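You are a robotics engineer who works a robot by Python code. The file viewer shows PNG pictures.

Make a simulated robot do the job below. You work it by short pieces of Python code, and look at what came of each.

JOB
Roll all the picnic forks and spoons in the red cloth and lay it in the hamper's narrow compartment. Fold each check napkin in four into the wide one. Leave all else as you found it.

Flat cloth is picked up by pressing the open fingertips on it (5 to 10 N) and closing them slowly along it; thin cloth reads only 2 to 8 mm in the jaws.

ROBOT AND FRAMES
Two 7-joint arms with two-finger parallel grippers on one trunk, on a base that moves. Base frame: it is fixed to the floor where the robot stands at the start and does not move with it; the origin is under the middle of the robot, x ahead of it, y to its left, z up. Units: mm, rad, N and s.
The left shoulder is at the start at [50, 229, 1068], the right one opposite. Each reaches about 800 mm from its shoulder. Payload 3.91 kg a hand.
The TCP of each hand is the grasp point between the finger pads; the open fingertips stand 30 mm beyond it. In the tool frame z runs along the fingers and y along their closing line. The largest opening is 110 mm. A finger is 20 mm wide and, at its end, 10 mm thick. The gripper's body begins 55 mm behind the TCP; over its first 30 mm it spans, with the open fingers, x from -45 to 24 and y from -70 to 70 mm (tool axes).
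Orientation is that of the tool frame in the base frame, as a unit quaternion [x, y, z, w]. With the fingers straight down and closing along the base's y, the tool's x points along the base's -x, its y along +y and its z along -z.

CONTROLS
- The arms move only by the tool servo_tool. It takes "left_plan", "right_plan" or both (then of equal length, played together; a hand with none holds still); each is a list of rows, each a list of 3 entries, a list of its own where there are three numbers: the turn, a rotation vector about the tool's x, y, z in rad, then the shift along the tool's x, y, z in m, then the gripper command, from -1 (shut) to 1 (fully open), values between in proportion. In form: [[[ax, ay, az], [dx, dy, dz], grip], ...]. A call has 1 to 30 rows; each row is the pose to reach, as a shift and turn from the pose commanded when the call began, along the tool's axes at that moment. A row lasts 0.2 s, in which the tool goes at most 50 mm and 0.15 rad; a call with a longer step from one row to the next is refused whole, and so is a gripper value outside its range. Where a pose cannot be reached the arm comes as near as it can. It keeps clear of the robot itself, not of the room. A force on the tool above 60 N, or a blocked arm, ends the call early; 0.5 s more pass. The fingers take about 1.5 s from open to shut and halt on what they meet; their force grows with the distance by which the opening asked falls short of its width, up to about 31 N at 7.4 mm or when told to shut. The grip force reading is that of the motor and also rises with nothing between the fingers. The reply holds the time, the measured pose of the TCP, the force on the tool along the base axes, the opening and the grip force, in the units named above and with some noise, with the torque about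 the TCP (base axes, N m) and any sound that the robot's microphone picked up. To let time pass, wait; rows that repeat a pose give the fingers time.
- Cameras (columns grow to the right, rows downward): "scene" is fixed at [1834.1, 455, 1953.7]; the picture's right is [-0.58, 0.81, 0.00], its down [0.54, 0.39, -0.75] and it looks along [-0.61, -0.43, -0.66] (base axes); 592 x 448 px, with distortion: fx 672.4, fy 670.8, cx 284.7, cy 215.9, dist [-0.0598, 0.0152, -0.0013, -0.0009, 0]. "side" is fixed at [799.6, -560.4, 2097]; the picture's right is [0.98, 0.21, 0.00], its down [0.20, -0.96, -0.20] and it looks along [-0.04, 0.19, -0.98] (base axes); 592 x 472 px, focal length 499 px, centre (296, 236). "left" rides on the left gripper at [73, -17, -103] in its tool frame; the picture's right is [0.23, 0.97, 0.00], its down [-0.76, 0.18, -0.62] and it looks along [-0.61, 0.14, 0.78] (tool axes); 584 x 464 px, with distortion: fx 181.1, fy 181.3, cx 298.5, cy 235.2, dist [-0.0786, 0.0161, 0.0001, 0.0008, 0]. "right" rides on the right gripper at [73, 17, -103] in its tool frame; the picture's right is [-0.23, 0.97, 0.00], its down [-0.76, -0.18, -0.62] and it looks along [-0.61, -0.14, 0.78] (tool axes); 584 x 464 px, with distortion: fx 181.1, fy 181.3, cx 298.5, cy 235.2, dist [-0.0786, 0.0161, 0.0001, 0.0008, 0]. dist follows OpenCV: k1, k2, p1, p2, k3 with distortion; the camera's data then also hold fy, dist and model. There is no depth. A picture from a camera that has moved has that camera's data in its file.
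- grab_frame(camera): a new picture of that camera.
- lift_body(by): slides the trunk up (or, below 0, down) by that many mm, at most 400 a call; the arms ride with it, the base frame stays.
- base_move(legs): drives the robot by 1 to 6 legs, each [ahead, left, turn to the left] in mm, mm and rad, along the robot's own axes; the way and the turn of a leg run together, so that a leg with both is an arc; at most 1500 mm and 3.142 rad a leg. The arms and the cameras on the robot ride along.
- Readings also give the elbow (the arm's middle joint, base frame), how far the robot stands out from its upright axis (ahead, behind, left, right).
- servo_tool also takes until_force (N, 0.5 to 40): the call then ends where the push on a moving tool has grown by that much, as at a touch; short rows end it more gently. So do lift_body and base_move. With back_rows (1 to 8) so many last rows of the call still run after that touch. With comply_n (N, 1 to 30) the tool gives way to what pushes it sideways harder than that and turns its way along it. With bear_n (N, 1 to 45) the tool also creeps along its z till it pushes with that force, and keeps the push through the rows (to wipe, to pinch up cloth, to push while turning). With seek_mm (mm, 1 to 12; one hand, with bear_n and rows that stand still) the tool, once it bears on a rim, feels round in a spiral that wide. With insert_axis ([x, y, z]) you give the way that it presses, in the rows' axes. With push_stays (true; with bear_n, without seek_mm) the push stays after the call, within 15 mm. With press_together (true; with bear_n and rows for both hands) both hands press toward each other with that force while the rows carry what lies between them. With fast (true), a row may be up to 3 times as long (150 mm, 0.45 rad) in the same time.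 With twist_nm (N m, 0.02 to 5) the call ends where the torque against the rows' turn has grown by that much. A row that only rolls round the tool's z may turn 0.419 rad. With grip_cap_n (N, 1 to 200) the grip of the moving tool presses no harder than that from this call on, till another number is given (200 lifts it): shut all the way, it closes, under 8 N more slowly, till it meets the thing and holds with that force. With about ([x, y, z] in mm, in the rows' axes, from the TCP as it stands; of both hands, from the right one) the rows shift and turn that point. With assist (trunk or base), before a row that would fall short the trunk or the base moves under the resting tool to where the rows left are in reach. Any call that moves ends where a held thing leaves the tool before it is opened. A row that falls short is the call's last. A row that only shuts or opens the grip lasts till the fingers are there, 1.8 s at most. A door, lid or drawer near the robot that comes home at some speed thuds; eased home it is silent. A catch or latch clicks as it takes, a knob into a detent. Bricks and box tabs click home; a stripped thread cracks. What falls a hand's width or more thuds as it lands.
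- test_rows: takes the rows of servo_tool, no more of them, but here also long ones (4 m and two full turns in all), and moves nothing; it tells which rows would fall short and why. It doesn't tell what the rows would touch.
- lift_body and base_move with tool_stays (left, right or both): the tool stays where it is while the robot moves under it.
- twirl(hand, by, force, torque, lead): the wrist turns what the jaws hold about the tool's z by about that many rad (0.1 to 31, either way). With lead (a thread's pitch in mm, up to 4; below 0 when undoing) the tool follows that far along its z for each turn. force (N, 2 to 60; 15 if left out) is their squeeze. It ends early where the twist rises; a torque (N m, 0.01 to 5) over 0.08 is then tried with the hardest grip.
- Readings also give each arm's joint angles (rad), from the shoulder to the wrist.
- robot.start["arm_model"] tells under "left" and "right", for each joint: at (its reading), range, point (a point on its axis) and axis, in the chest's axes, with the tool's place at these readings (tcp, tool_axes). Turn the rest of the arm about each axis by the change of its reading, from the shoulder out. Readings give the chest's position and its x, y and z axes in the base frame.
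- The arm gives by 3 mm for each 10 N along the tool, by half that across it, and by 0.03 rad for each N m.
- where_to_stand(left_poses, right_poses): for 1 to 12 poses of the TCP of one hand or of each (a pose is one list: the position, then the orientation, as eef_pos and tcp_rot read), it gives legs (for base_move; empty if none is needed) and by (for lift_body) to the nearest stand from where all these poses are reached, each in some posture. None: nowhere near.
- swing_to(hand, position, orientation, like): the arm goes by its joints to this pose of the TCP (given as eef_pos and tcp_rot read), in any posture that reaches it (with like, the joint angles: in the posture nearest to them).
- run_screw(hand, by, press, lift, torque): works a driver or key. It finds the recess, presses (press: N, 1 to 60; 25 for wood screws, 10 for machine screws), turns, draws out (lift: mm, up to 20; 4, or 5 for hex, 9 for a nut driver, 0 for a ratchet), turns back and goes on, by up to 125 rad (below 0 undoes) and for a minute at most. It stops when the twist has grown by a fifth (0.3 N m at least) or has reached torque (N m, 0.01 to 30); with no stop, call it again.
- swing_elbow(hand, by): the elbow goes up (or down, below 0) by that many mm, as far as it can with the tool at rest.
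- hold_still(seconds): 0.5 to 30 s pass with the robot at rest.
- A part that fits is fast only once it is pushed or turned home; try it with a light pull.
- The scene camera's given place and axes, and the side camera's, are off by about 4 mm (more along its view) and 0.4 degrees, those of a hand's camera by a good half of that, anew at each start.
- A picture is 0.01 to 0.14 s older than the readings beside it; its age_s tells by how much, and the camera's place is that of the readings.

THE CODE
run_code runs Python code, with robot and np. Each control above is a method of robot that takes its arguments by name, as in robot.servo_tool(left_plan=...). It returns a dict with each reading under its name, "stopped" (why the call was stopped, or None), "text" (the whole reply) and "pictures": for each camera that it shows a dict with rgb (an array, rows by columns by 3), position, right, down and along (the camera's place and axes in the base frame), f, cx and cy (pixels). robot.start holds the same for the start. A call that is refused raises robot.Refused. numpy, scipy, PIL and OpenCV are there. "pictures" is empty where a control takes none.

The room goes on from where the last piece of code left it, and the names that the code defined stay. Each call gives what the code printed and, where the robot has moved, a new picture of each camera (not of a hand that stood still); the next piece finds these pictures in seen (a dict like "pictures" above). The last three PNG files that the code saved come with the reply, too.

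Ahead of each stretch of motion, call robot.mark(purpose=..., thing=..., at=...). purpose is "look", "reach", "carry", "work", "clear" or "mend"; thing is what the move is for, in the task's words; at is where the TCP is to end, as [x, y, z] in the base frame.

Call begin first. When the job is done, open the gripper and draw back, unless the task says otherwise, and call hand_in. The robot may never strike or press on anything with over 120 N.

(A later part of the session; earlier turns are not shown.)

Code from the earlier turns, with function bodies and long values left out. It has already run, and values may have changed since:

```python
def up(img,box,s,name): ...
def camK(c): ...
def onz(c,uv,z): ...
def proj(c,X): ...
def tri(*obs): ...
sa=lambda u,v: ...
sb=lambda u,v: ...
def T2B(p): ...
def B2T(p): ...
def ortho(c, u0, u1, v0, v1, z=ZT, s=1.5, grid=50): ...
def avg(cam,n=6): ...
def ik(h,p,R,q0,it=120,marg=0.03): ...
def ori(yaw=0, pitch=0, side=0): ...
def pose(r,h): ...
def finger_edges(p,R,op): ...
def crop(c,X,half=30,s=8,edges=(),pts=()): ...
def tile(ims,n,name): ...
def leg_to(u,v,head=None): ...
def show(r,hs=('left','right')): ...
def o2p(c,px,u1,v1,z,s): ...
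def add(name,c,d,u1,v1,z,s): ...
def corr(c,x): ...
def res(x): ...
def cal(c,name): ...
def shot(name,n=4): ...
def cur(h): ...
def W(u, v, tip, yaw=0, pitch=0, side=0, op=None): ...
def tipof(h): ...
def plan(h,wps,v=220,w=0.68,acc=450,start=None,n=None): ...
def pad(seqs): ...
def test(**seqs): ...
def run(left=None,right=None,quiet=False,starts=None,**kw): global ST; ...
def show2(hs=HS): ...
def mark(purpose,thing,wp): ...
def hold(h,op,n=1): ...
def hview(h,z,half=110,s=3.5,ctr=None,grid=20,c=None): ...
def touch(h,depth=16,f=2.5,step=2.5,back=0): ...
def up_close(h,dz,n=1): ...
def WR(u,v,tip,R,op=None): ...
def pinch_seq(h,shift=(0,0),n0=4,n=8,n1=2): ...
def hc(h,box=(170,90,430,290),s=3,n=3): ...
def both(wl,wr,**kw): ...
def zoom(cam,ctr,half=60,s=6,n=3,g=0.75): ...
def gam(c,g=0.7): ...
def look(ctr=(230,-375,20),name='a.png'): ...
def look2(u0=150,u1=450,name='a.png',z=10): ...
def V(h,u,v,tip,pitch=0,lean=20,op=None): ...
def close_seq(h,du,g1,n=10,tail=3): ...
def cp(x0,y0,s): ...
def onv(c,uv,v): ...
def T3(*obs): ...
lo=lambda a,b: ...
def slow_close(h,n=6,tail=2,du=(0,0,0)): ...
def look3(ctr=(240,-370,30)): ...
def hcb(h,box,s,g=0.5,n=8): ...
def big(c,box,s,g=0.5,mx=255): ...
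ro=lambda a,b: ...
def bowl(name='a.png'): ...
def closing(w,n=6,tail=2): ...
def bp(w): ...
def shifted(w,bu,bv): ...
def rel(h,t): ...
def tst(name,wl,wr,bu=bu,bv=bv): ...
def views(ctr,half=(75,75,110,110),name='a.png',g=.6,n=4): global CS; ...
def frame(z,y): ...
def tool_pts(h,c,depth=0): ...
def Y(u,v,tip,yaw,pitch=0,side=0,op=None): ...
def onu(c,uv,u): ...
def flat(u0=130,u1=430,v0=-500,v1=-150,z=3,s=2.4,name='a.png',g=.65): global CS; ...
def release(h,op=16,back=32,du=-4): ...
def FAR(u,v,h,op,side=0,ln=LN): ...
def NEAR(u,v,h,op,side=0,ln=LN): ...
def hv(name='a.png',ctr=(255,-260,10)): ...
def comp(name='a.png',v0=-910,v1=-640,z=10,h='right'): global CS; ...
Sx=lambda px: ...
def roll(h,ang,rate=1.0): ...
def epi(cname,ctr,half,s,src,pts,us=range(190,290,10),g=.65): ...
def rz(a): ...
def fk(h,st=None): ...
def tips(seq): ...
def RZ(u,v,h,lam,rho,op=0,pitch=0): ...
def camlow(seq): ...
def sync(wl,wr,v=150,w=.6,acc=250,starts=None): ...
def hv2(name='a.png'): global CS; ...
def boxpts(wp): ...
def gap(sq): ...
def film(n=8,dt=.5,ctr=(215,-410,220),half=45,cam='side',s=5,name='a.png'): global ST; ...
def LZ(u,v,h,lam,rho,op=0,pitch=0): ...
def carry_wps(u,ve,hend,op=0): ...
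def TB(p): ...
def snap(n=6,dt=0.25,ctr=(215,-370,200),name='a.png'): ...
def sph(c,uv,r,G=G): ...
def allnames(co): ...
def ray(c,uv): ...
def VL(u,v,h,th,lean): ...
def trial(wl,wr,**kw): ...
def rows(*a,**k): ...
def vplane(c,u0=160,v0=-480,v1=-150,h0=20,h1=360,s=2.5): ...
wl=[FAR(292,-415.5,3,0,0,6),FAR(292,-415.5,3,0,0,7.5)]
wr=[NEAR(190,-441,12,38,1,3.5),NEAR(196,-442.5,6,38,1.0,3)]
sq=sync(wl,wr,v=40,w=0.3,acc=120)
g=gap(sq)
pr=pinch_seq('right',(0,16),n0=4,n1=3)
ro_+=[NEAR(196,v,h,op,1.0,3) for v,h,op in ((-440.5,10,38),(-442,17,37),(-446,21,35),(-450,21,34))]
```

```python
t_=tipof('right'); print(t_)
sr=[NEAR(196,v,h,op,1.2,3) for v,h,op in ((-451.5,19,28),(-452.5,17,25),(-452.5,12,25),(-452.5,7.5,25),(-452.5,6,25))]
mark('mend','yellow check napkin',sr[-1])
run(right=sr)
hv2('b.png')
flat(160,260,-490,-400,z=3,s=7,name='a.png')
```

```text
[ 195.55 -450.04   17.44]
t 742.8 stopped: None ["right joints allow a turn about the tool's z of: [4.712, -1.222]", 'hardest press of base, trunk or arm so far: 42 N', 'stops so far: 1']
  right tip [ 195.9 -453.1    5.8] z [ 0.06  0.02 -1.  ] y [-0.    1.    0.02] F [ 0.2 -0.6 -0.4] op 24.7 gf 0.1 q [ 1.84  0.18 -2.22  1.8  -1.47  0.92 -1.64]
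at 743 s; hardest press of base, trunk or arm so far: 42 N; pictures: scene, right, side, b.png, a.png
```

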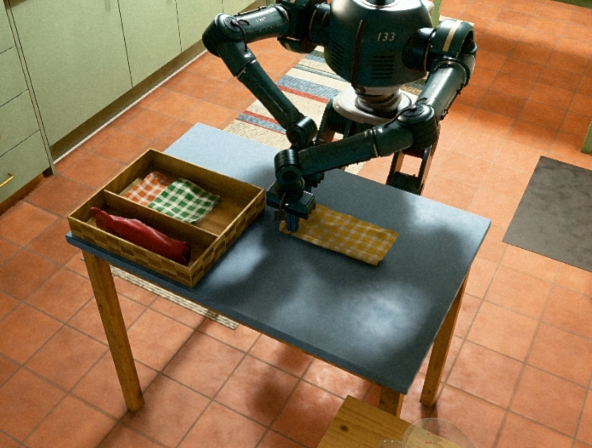

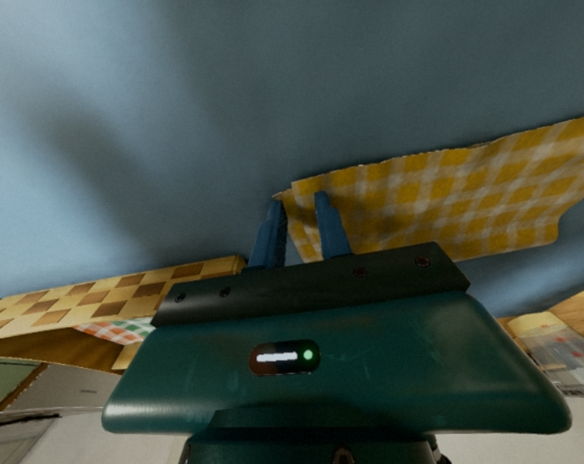

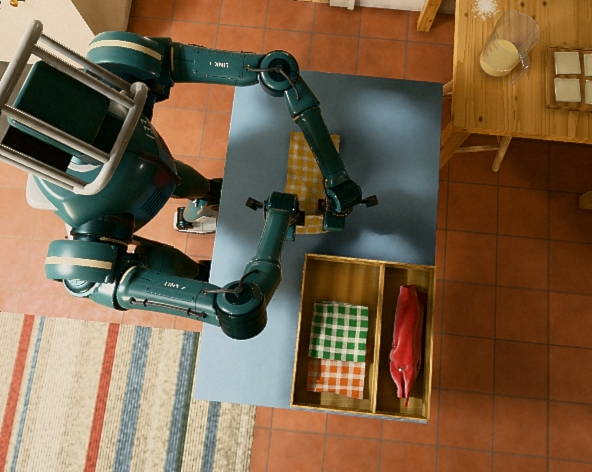

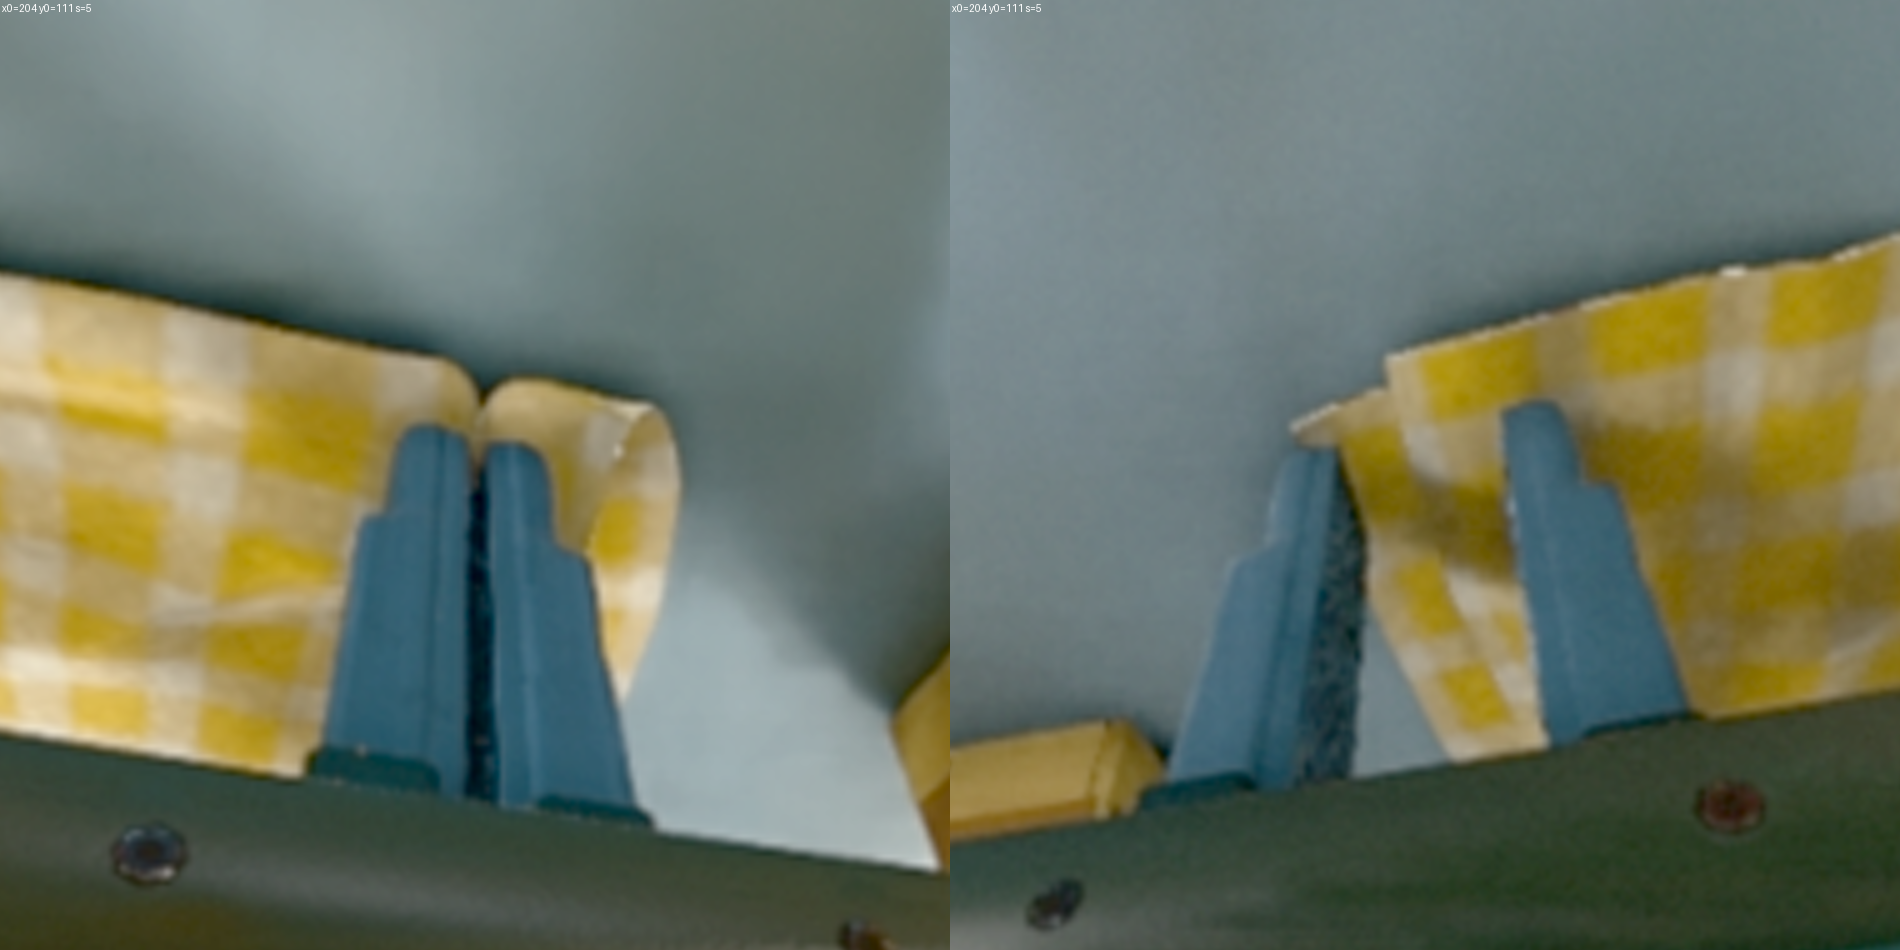

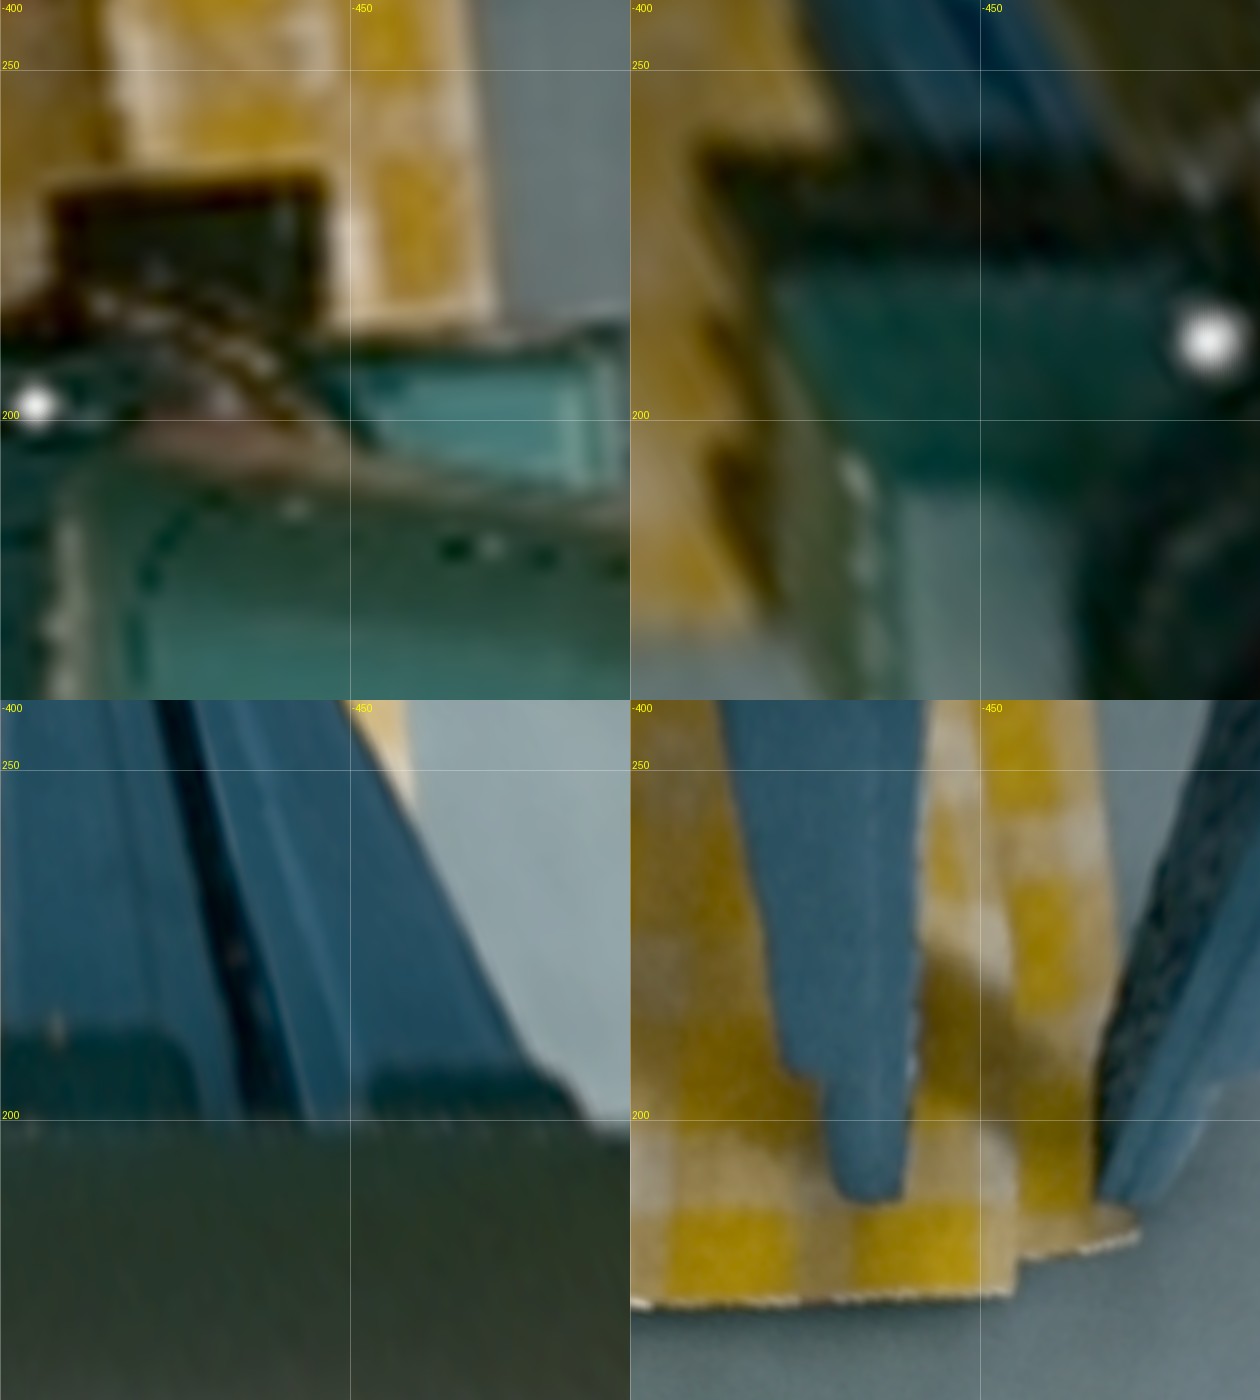

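```python
pr=pinch_seq('right',(0,10.5),n0=4,n=7,n1=3)
run(right=pr,bear_n=8)
hv2('b.png')
flat(160,260,-490,-400,z=3,s=7,name='a.png')
```

```text
t 745.8 stopped: None ["right joints allow a turn about the tool's z of: [4.712, -1.396]", 'hardest press of base, trunk or arm so far: 42 N', 'stops so far: 1']
  right tip [ 197.2 -441.8    2. ] z [ 0.06  0.02 -1.  ] y [-0.    1.    0.02] F [ 0.8 -2.7  7.9] op 1.8 gf 6.5 q [ 1.82  0.15 -2.21  1.76 -1.48  0.92 -1.62]
at 746 s; hardest press of base, trunk or arm so far: 42 N; pictures: scene, right, side, b.png, a.png
```

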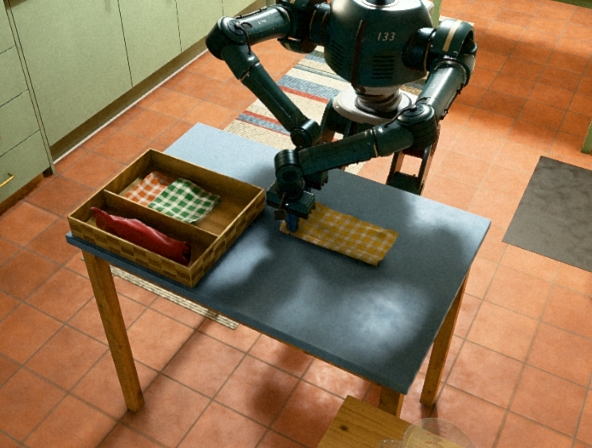

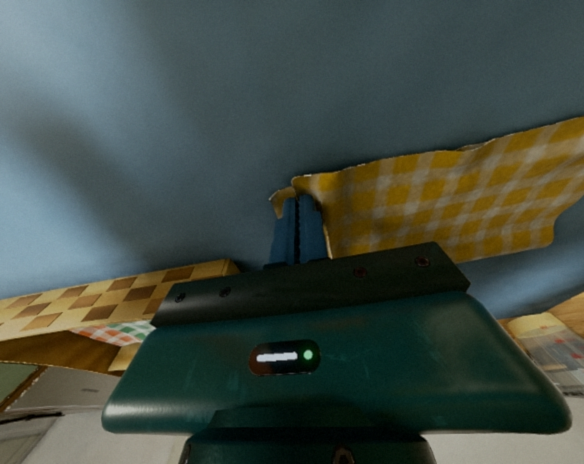

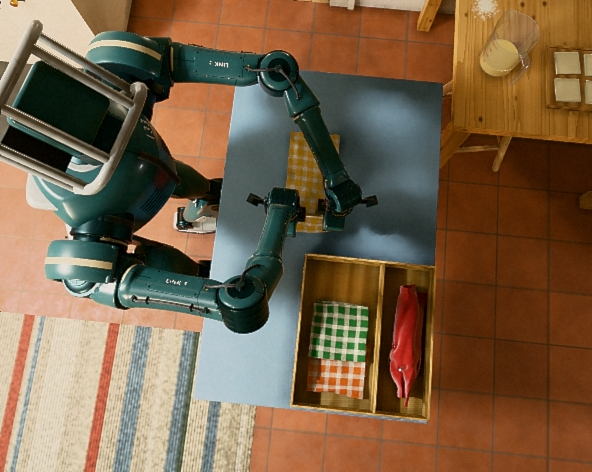

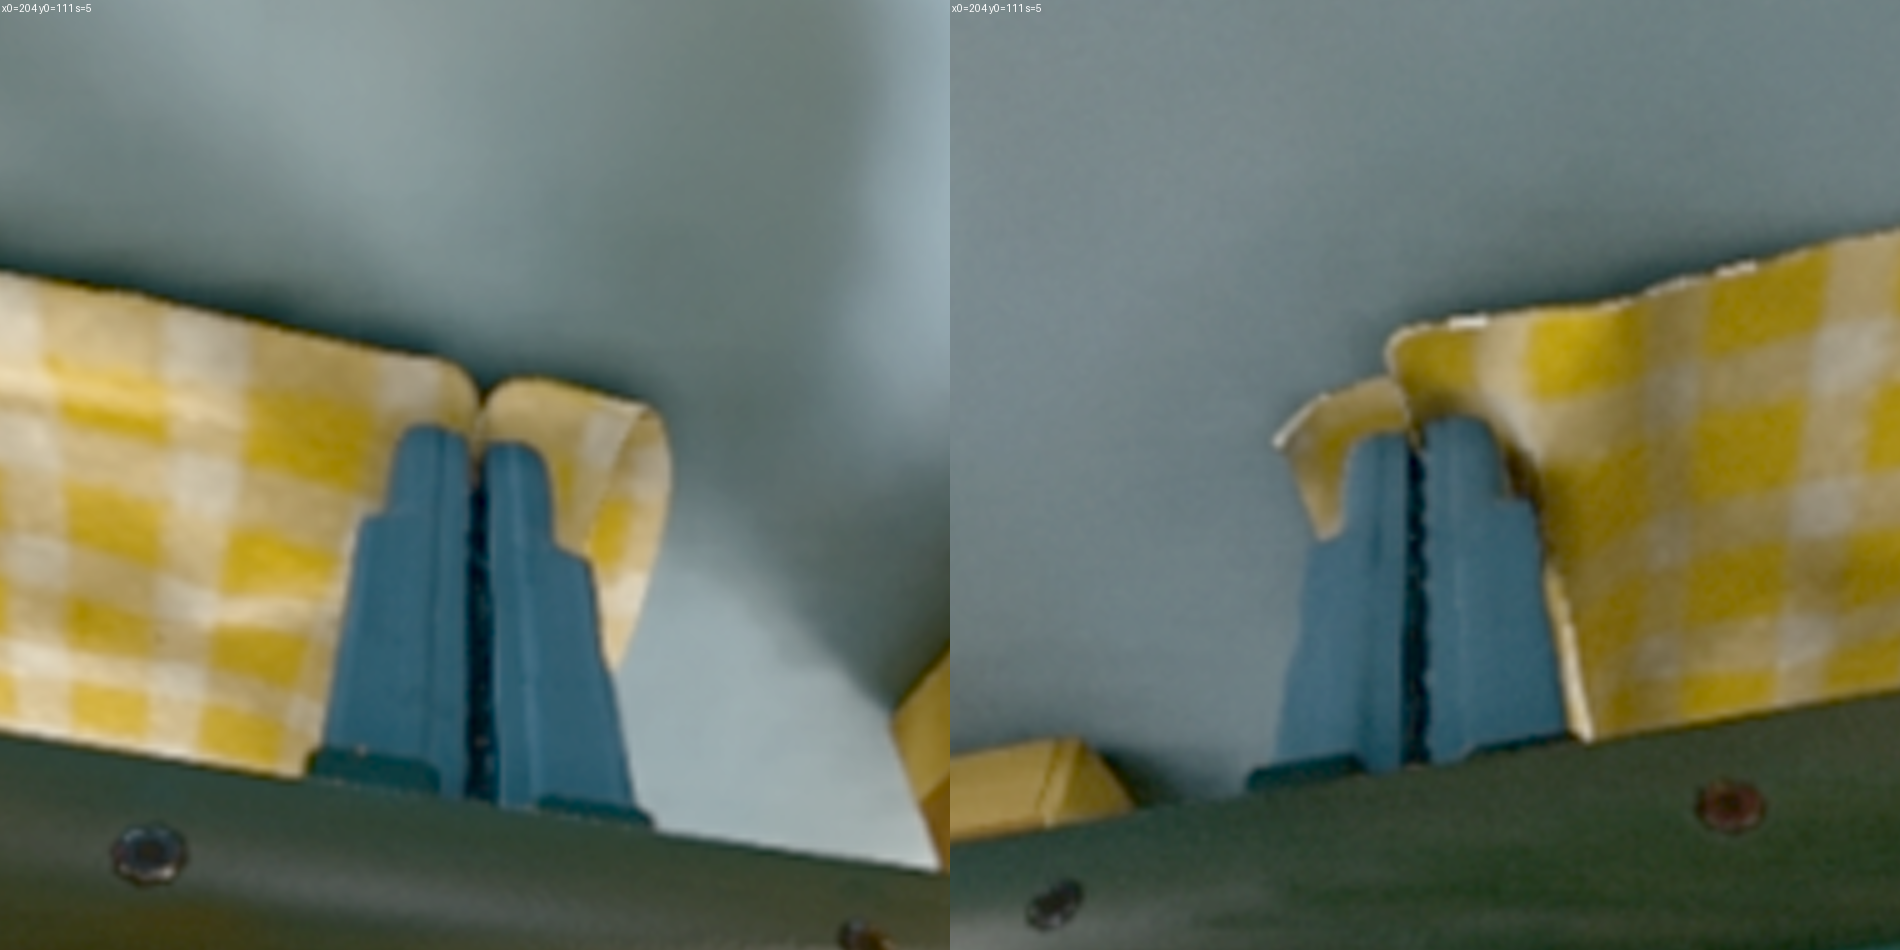

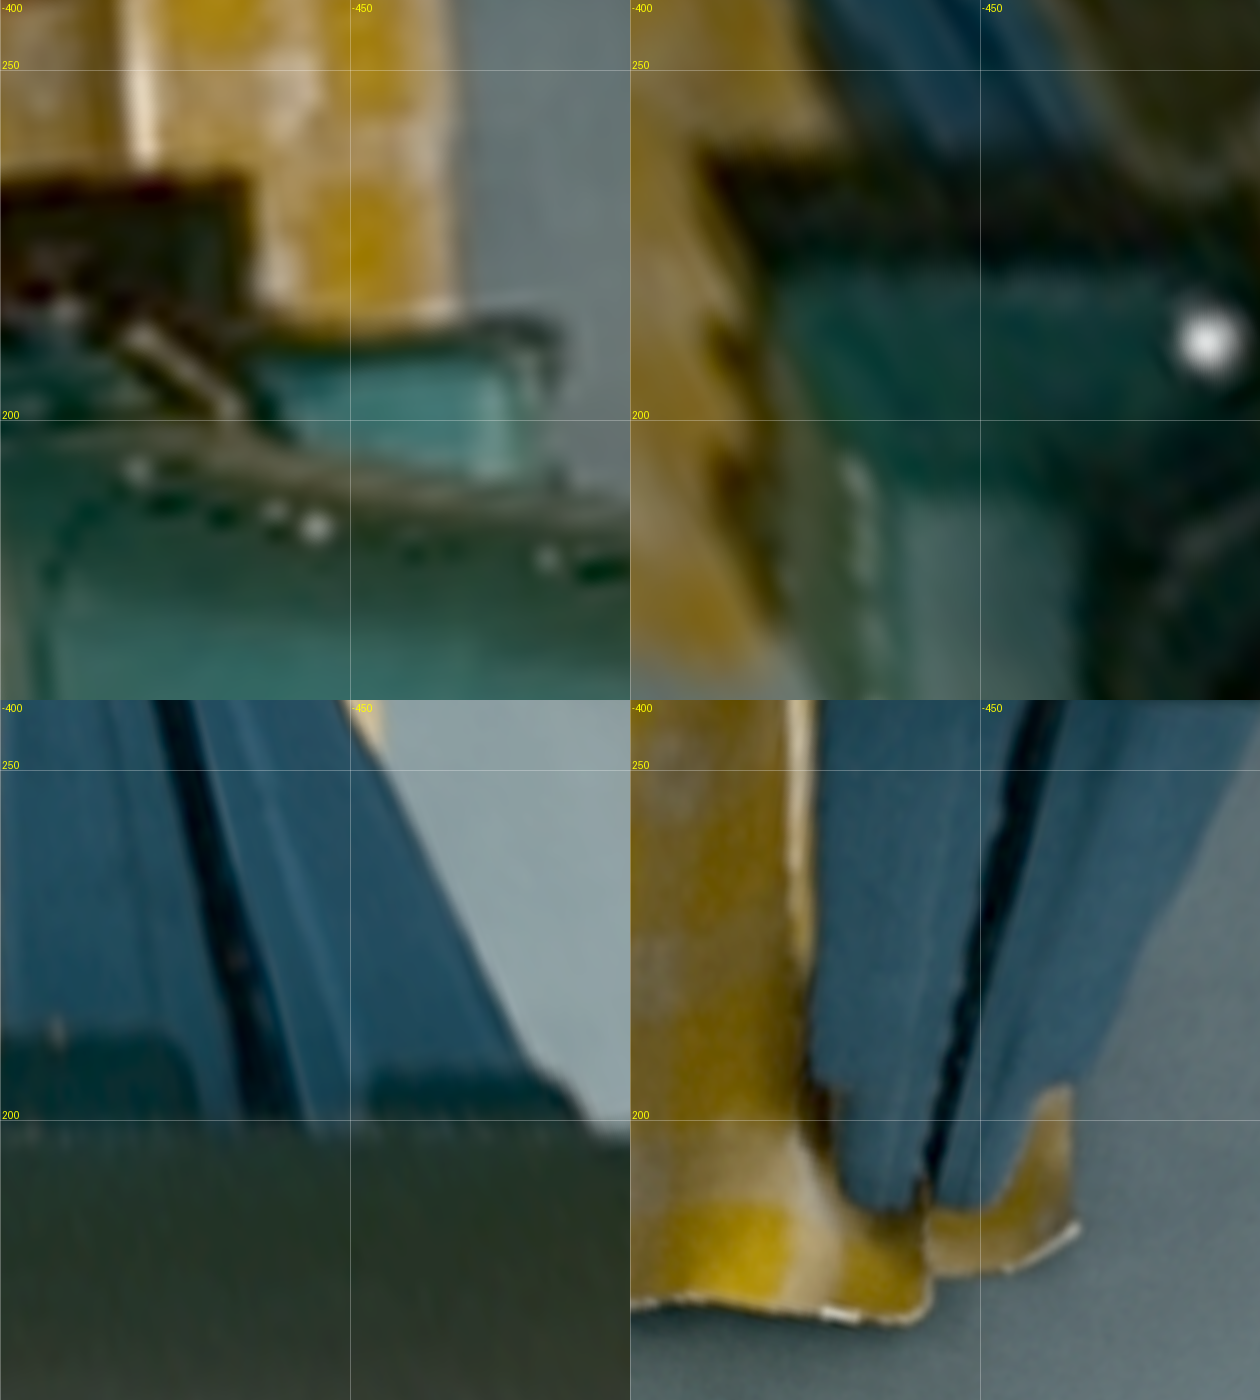

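```python
sr=[NEAR(197,v,h,0,1.2,3) for v,h in ((-441.8,3),(-441,8),(-439,14),(-435,19),(-432,21))]
mark('mend','yellow check napkin',sr[-1])
run(right=sr)
hv2('b.png')
flat(160,260,-490,-400,z=3,s=7,name='a.png')
```

```text
t 747.1 stopped: None ["right joints allow a turn about the tool's z of: [2.443, -1.222]", 'hardest press of base, trunk or arm so far: 42 N', 'stops so far: 1']
  right tip [ 196.3 -431.5   17.7] z [ 0.05  0.02 -1.  ] y [0.   1.   0.02] F [ 0.6 -0.6  0. ] op 1.8 gf 7.1 q [ 1.84  0.14 -2.17  1.75 -1.43  0.96 -1.64]
at 747 s; hardest press of base, trunk or arm so far: 42 N; pictures: scene, right, side, b.png, a.png
```

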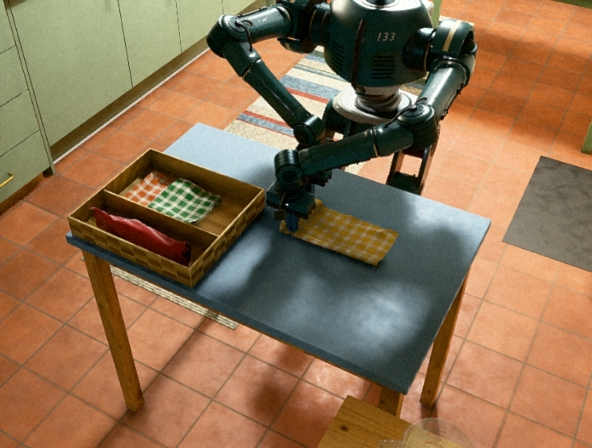

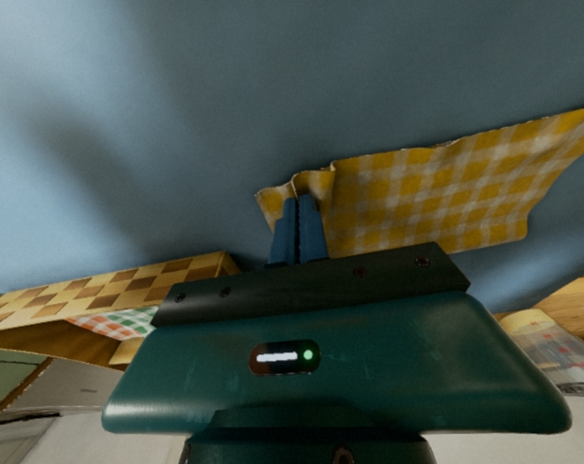

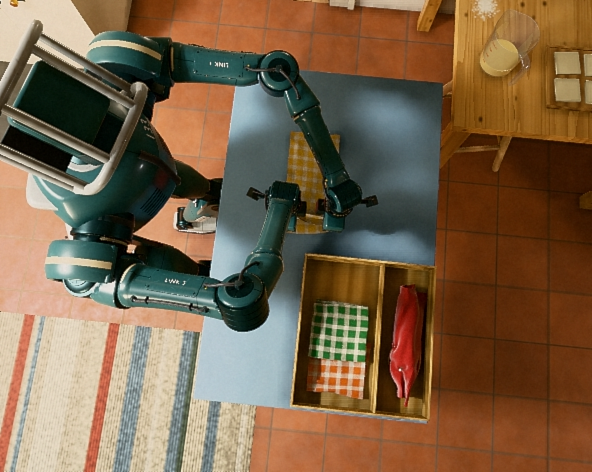

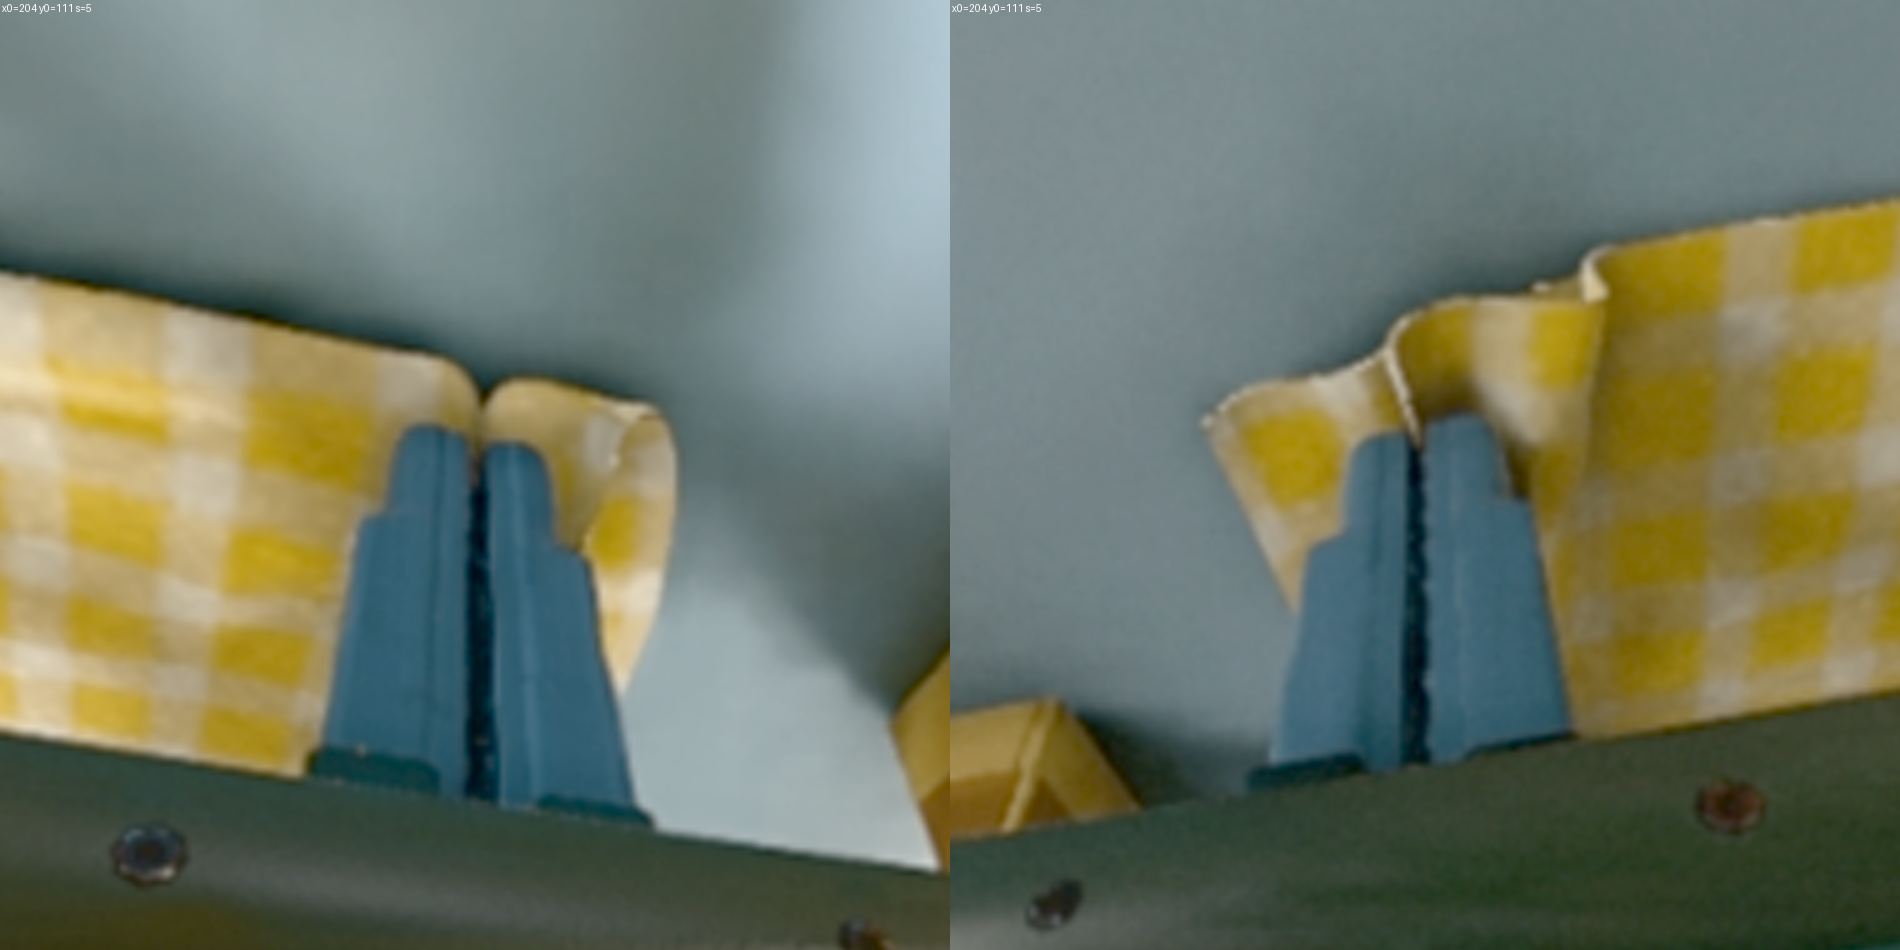

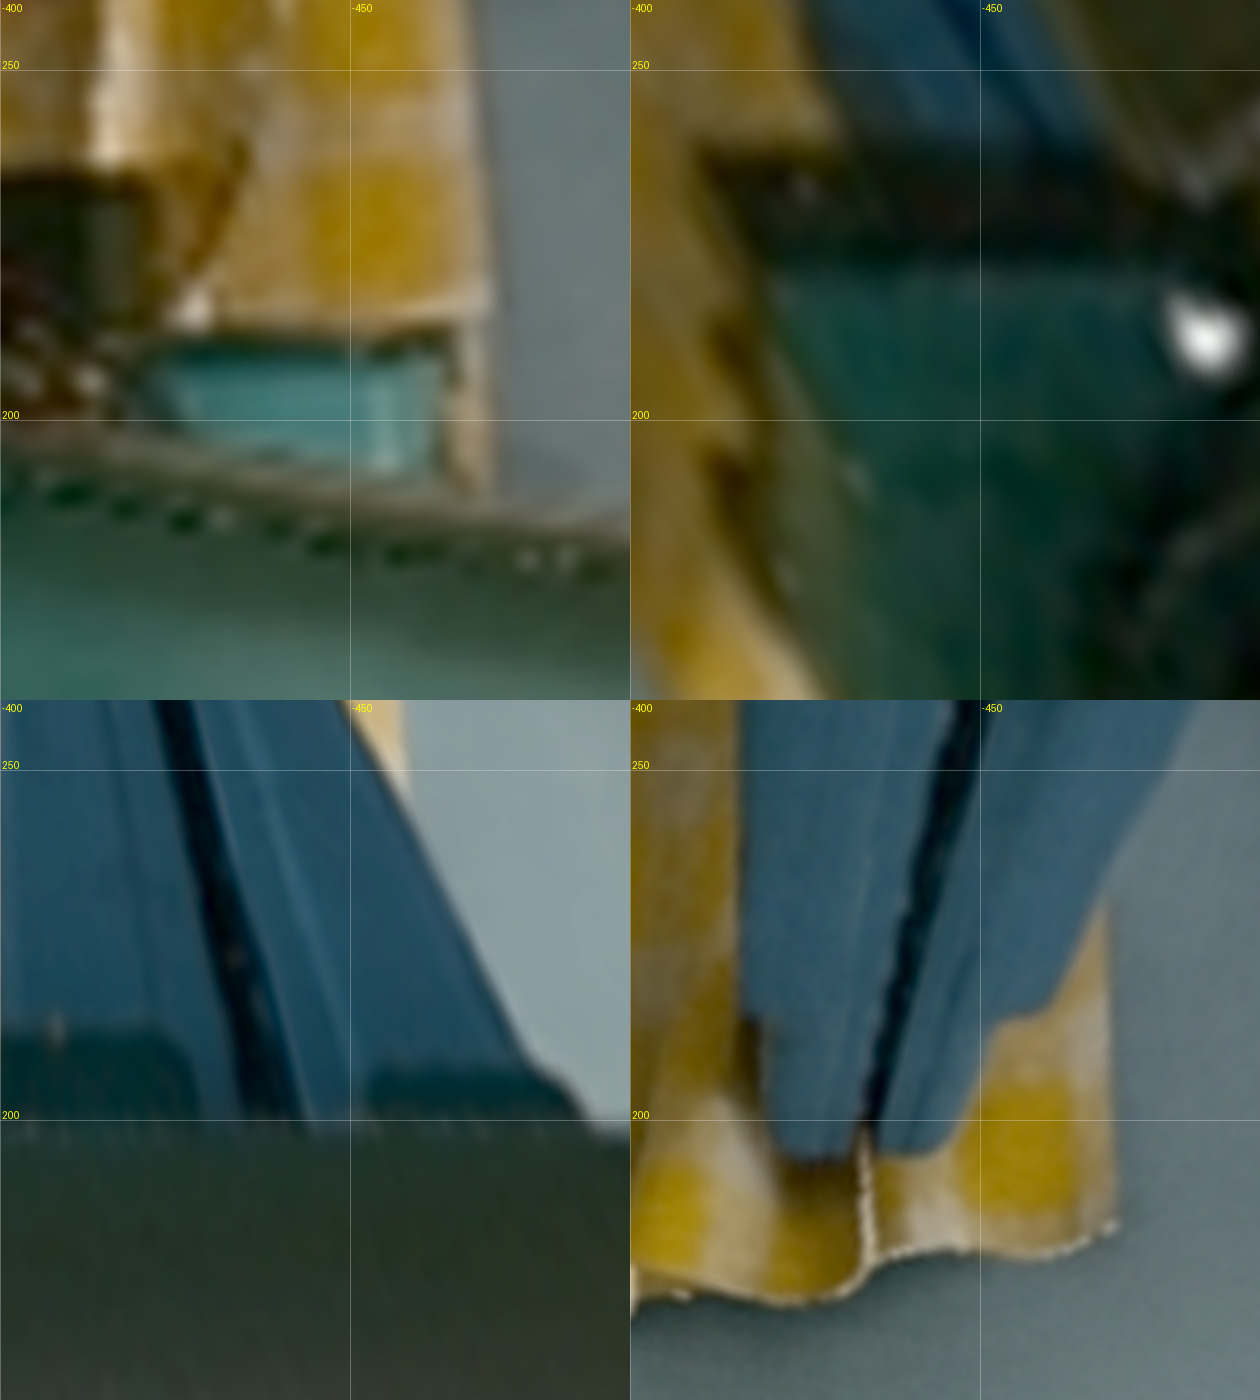

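```python
sr=[NEAR(196,v,h,0,s,3) for v,h,s in ((-429,14,-1),(-426,8,-3),(-424.3,4,-5),(-424,2.8,-5))]
sr+=[NEAR(196,-424-18*k,2.8+1.6*k,1.8+36.2*k,-5,3) for k in (0.12,0.3,0.5,0.7,0.88,1.0,1.0)]
sr+=[NEAR(196,-442,h,38,s,3) for h,s in ((3.6,-2.5),(2.8,0),(2.6,1.4))]
mark('mend','yellow check napkin',sr[-1])
run(right=sr)
hv2('b.png')
flat(160,260,-490,-390,z=3,s=7,name='a.png')
```

```text
t 750.2 stopped: None ["right joints allow a turn about the tool's z of: [4.887, -1.222]", 'hardest press of base, trunk or arm so far: 42 N', 'stops so far: 1']
  right tip [ 195.8 -442.7    3. ] z [ 0.05  0.03 -1.  ] y [-0.    1.    0.03] F [ 0.5 -0.4 -0.4] op 38.0 gf 0.1 q [ 1.81  0.17 -2.19  1.77 -1.47  0.93 -1.64]
at 750 s; hardest press of base, trunk or arm so far: 42 N; pictures: scene, right, side, b.png, a.png
```

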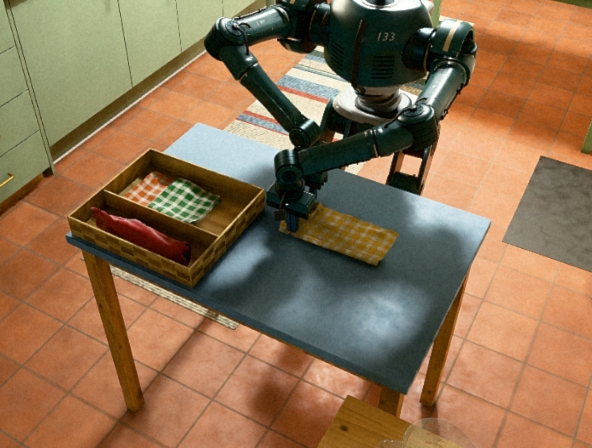

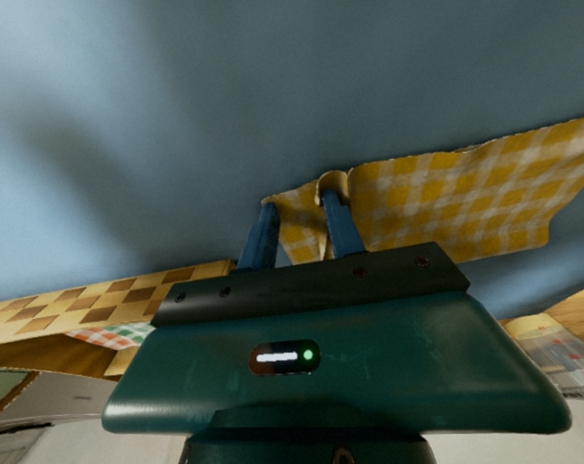

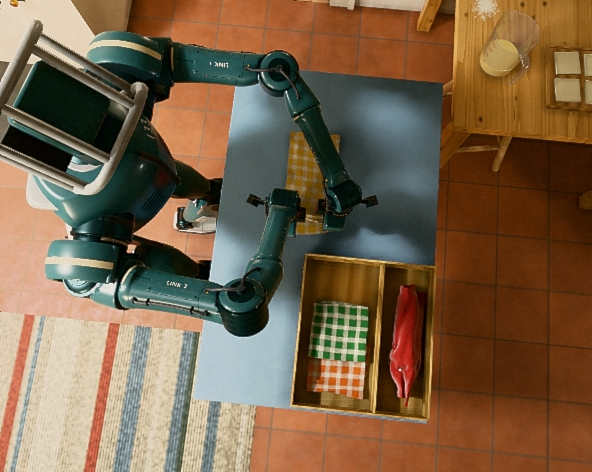

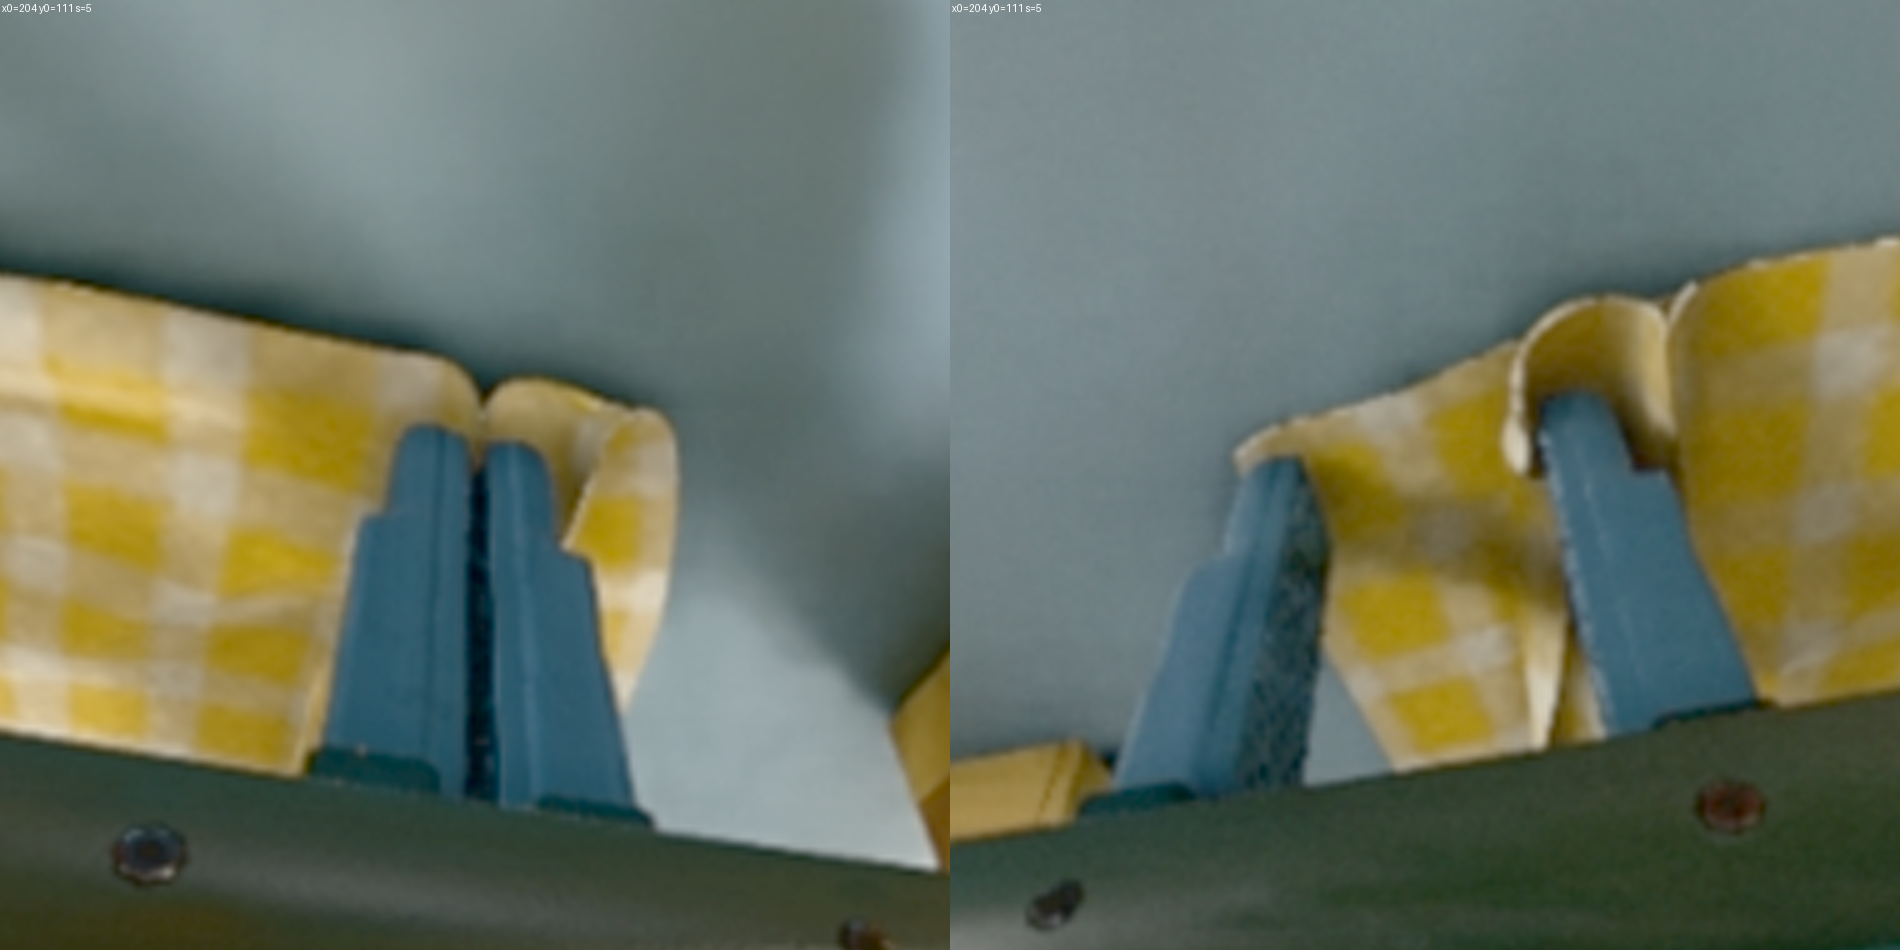

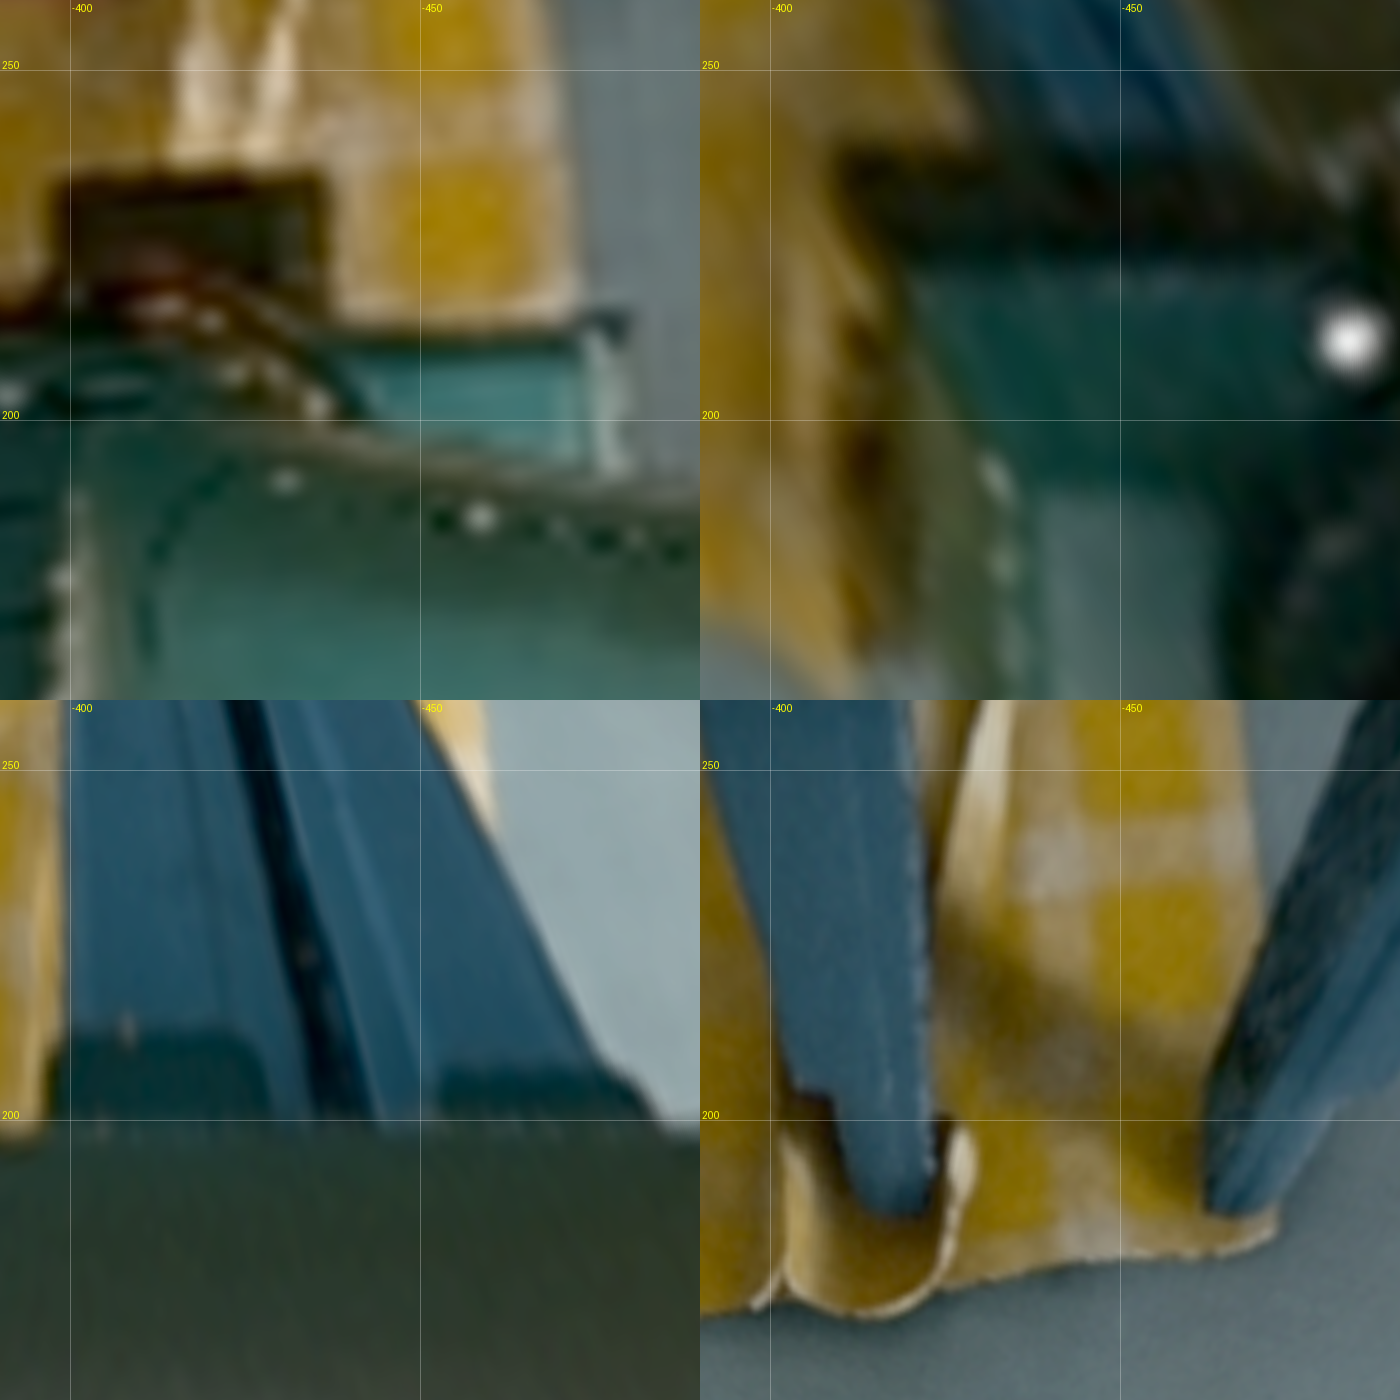

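```python
pr=pinch_seq('right',(0,16.5),n0=3,n=8,n1=3)
run(right=pr,bear_n=8)
hv2('b.png')
flat(160,260,-480,-380,z=3,s=7,name='a.png')
```

```text
t 753.2 stopped: None ["right joints allow a turn about the tool's z of: [4.887, -1.222]", 'hardest press of base, trunk or arm so far: 42 N', 'stops so far: 1']
  right tip [ 197.2 -426.2    1.9] z [ 0.05  0.03 -1.  ] y [-0.    1.    0.03] F [ 0.2 -2.8  8.4] op 2.3 gf 5.4 q [ 1.8   0.13 -2.18  1.72 -1.46  0.95 -1.64]
at 753 s; hardest press of base, trunk or arm so far: 42 N; pictures: scene, right, side, b.png, a.png
```

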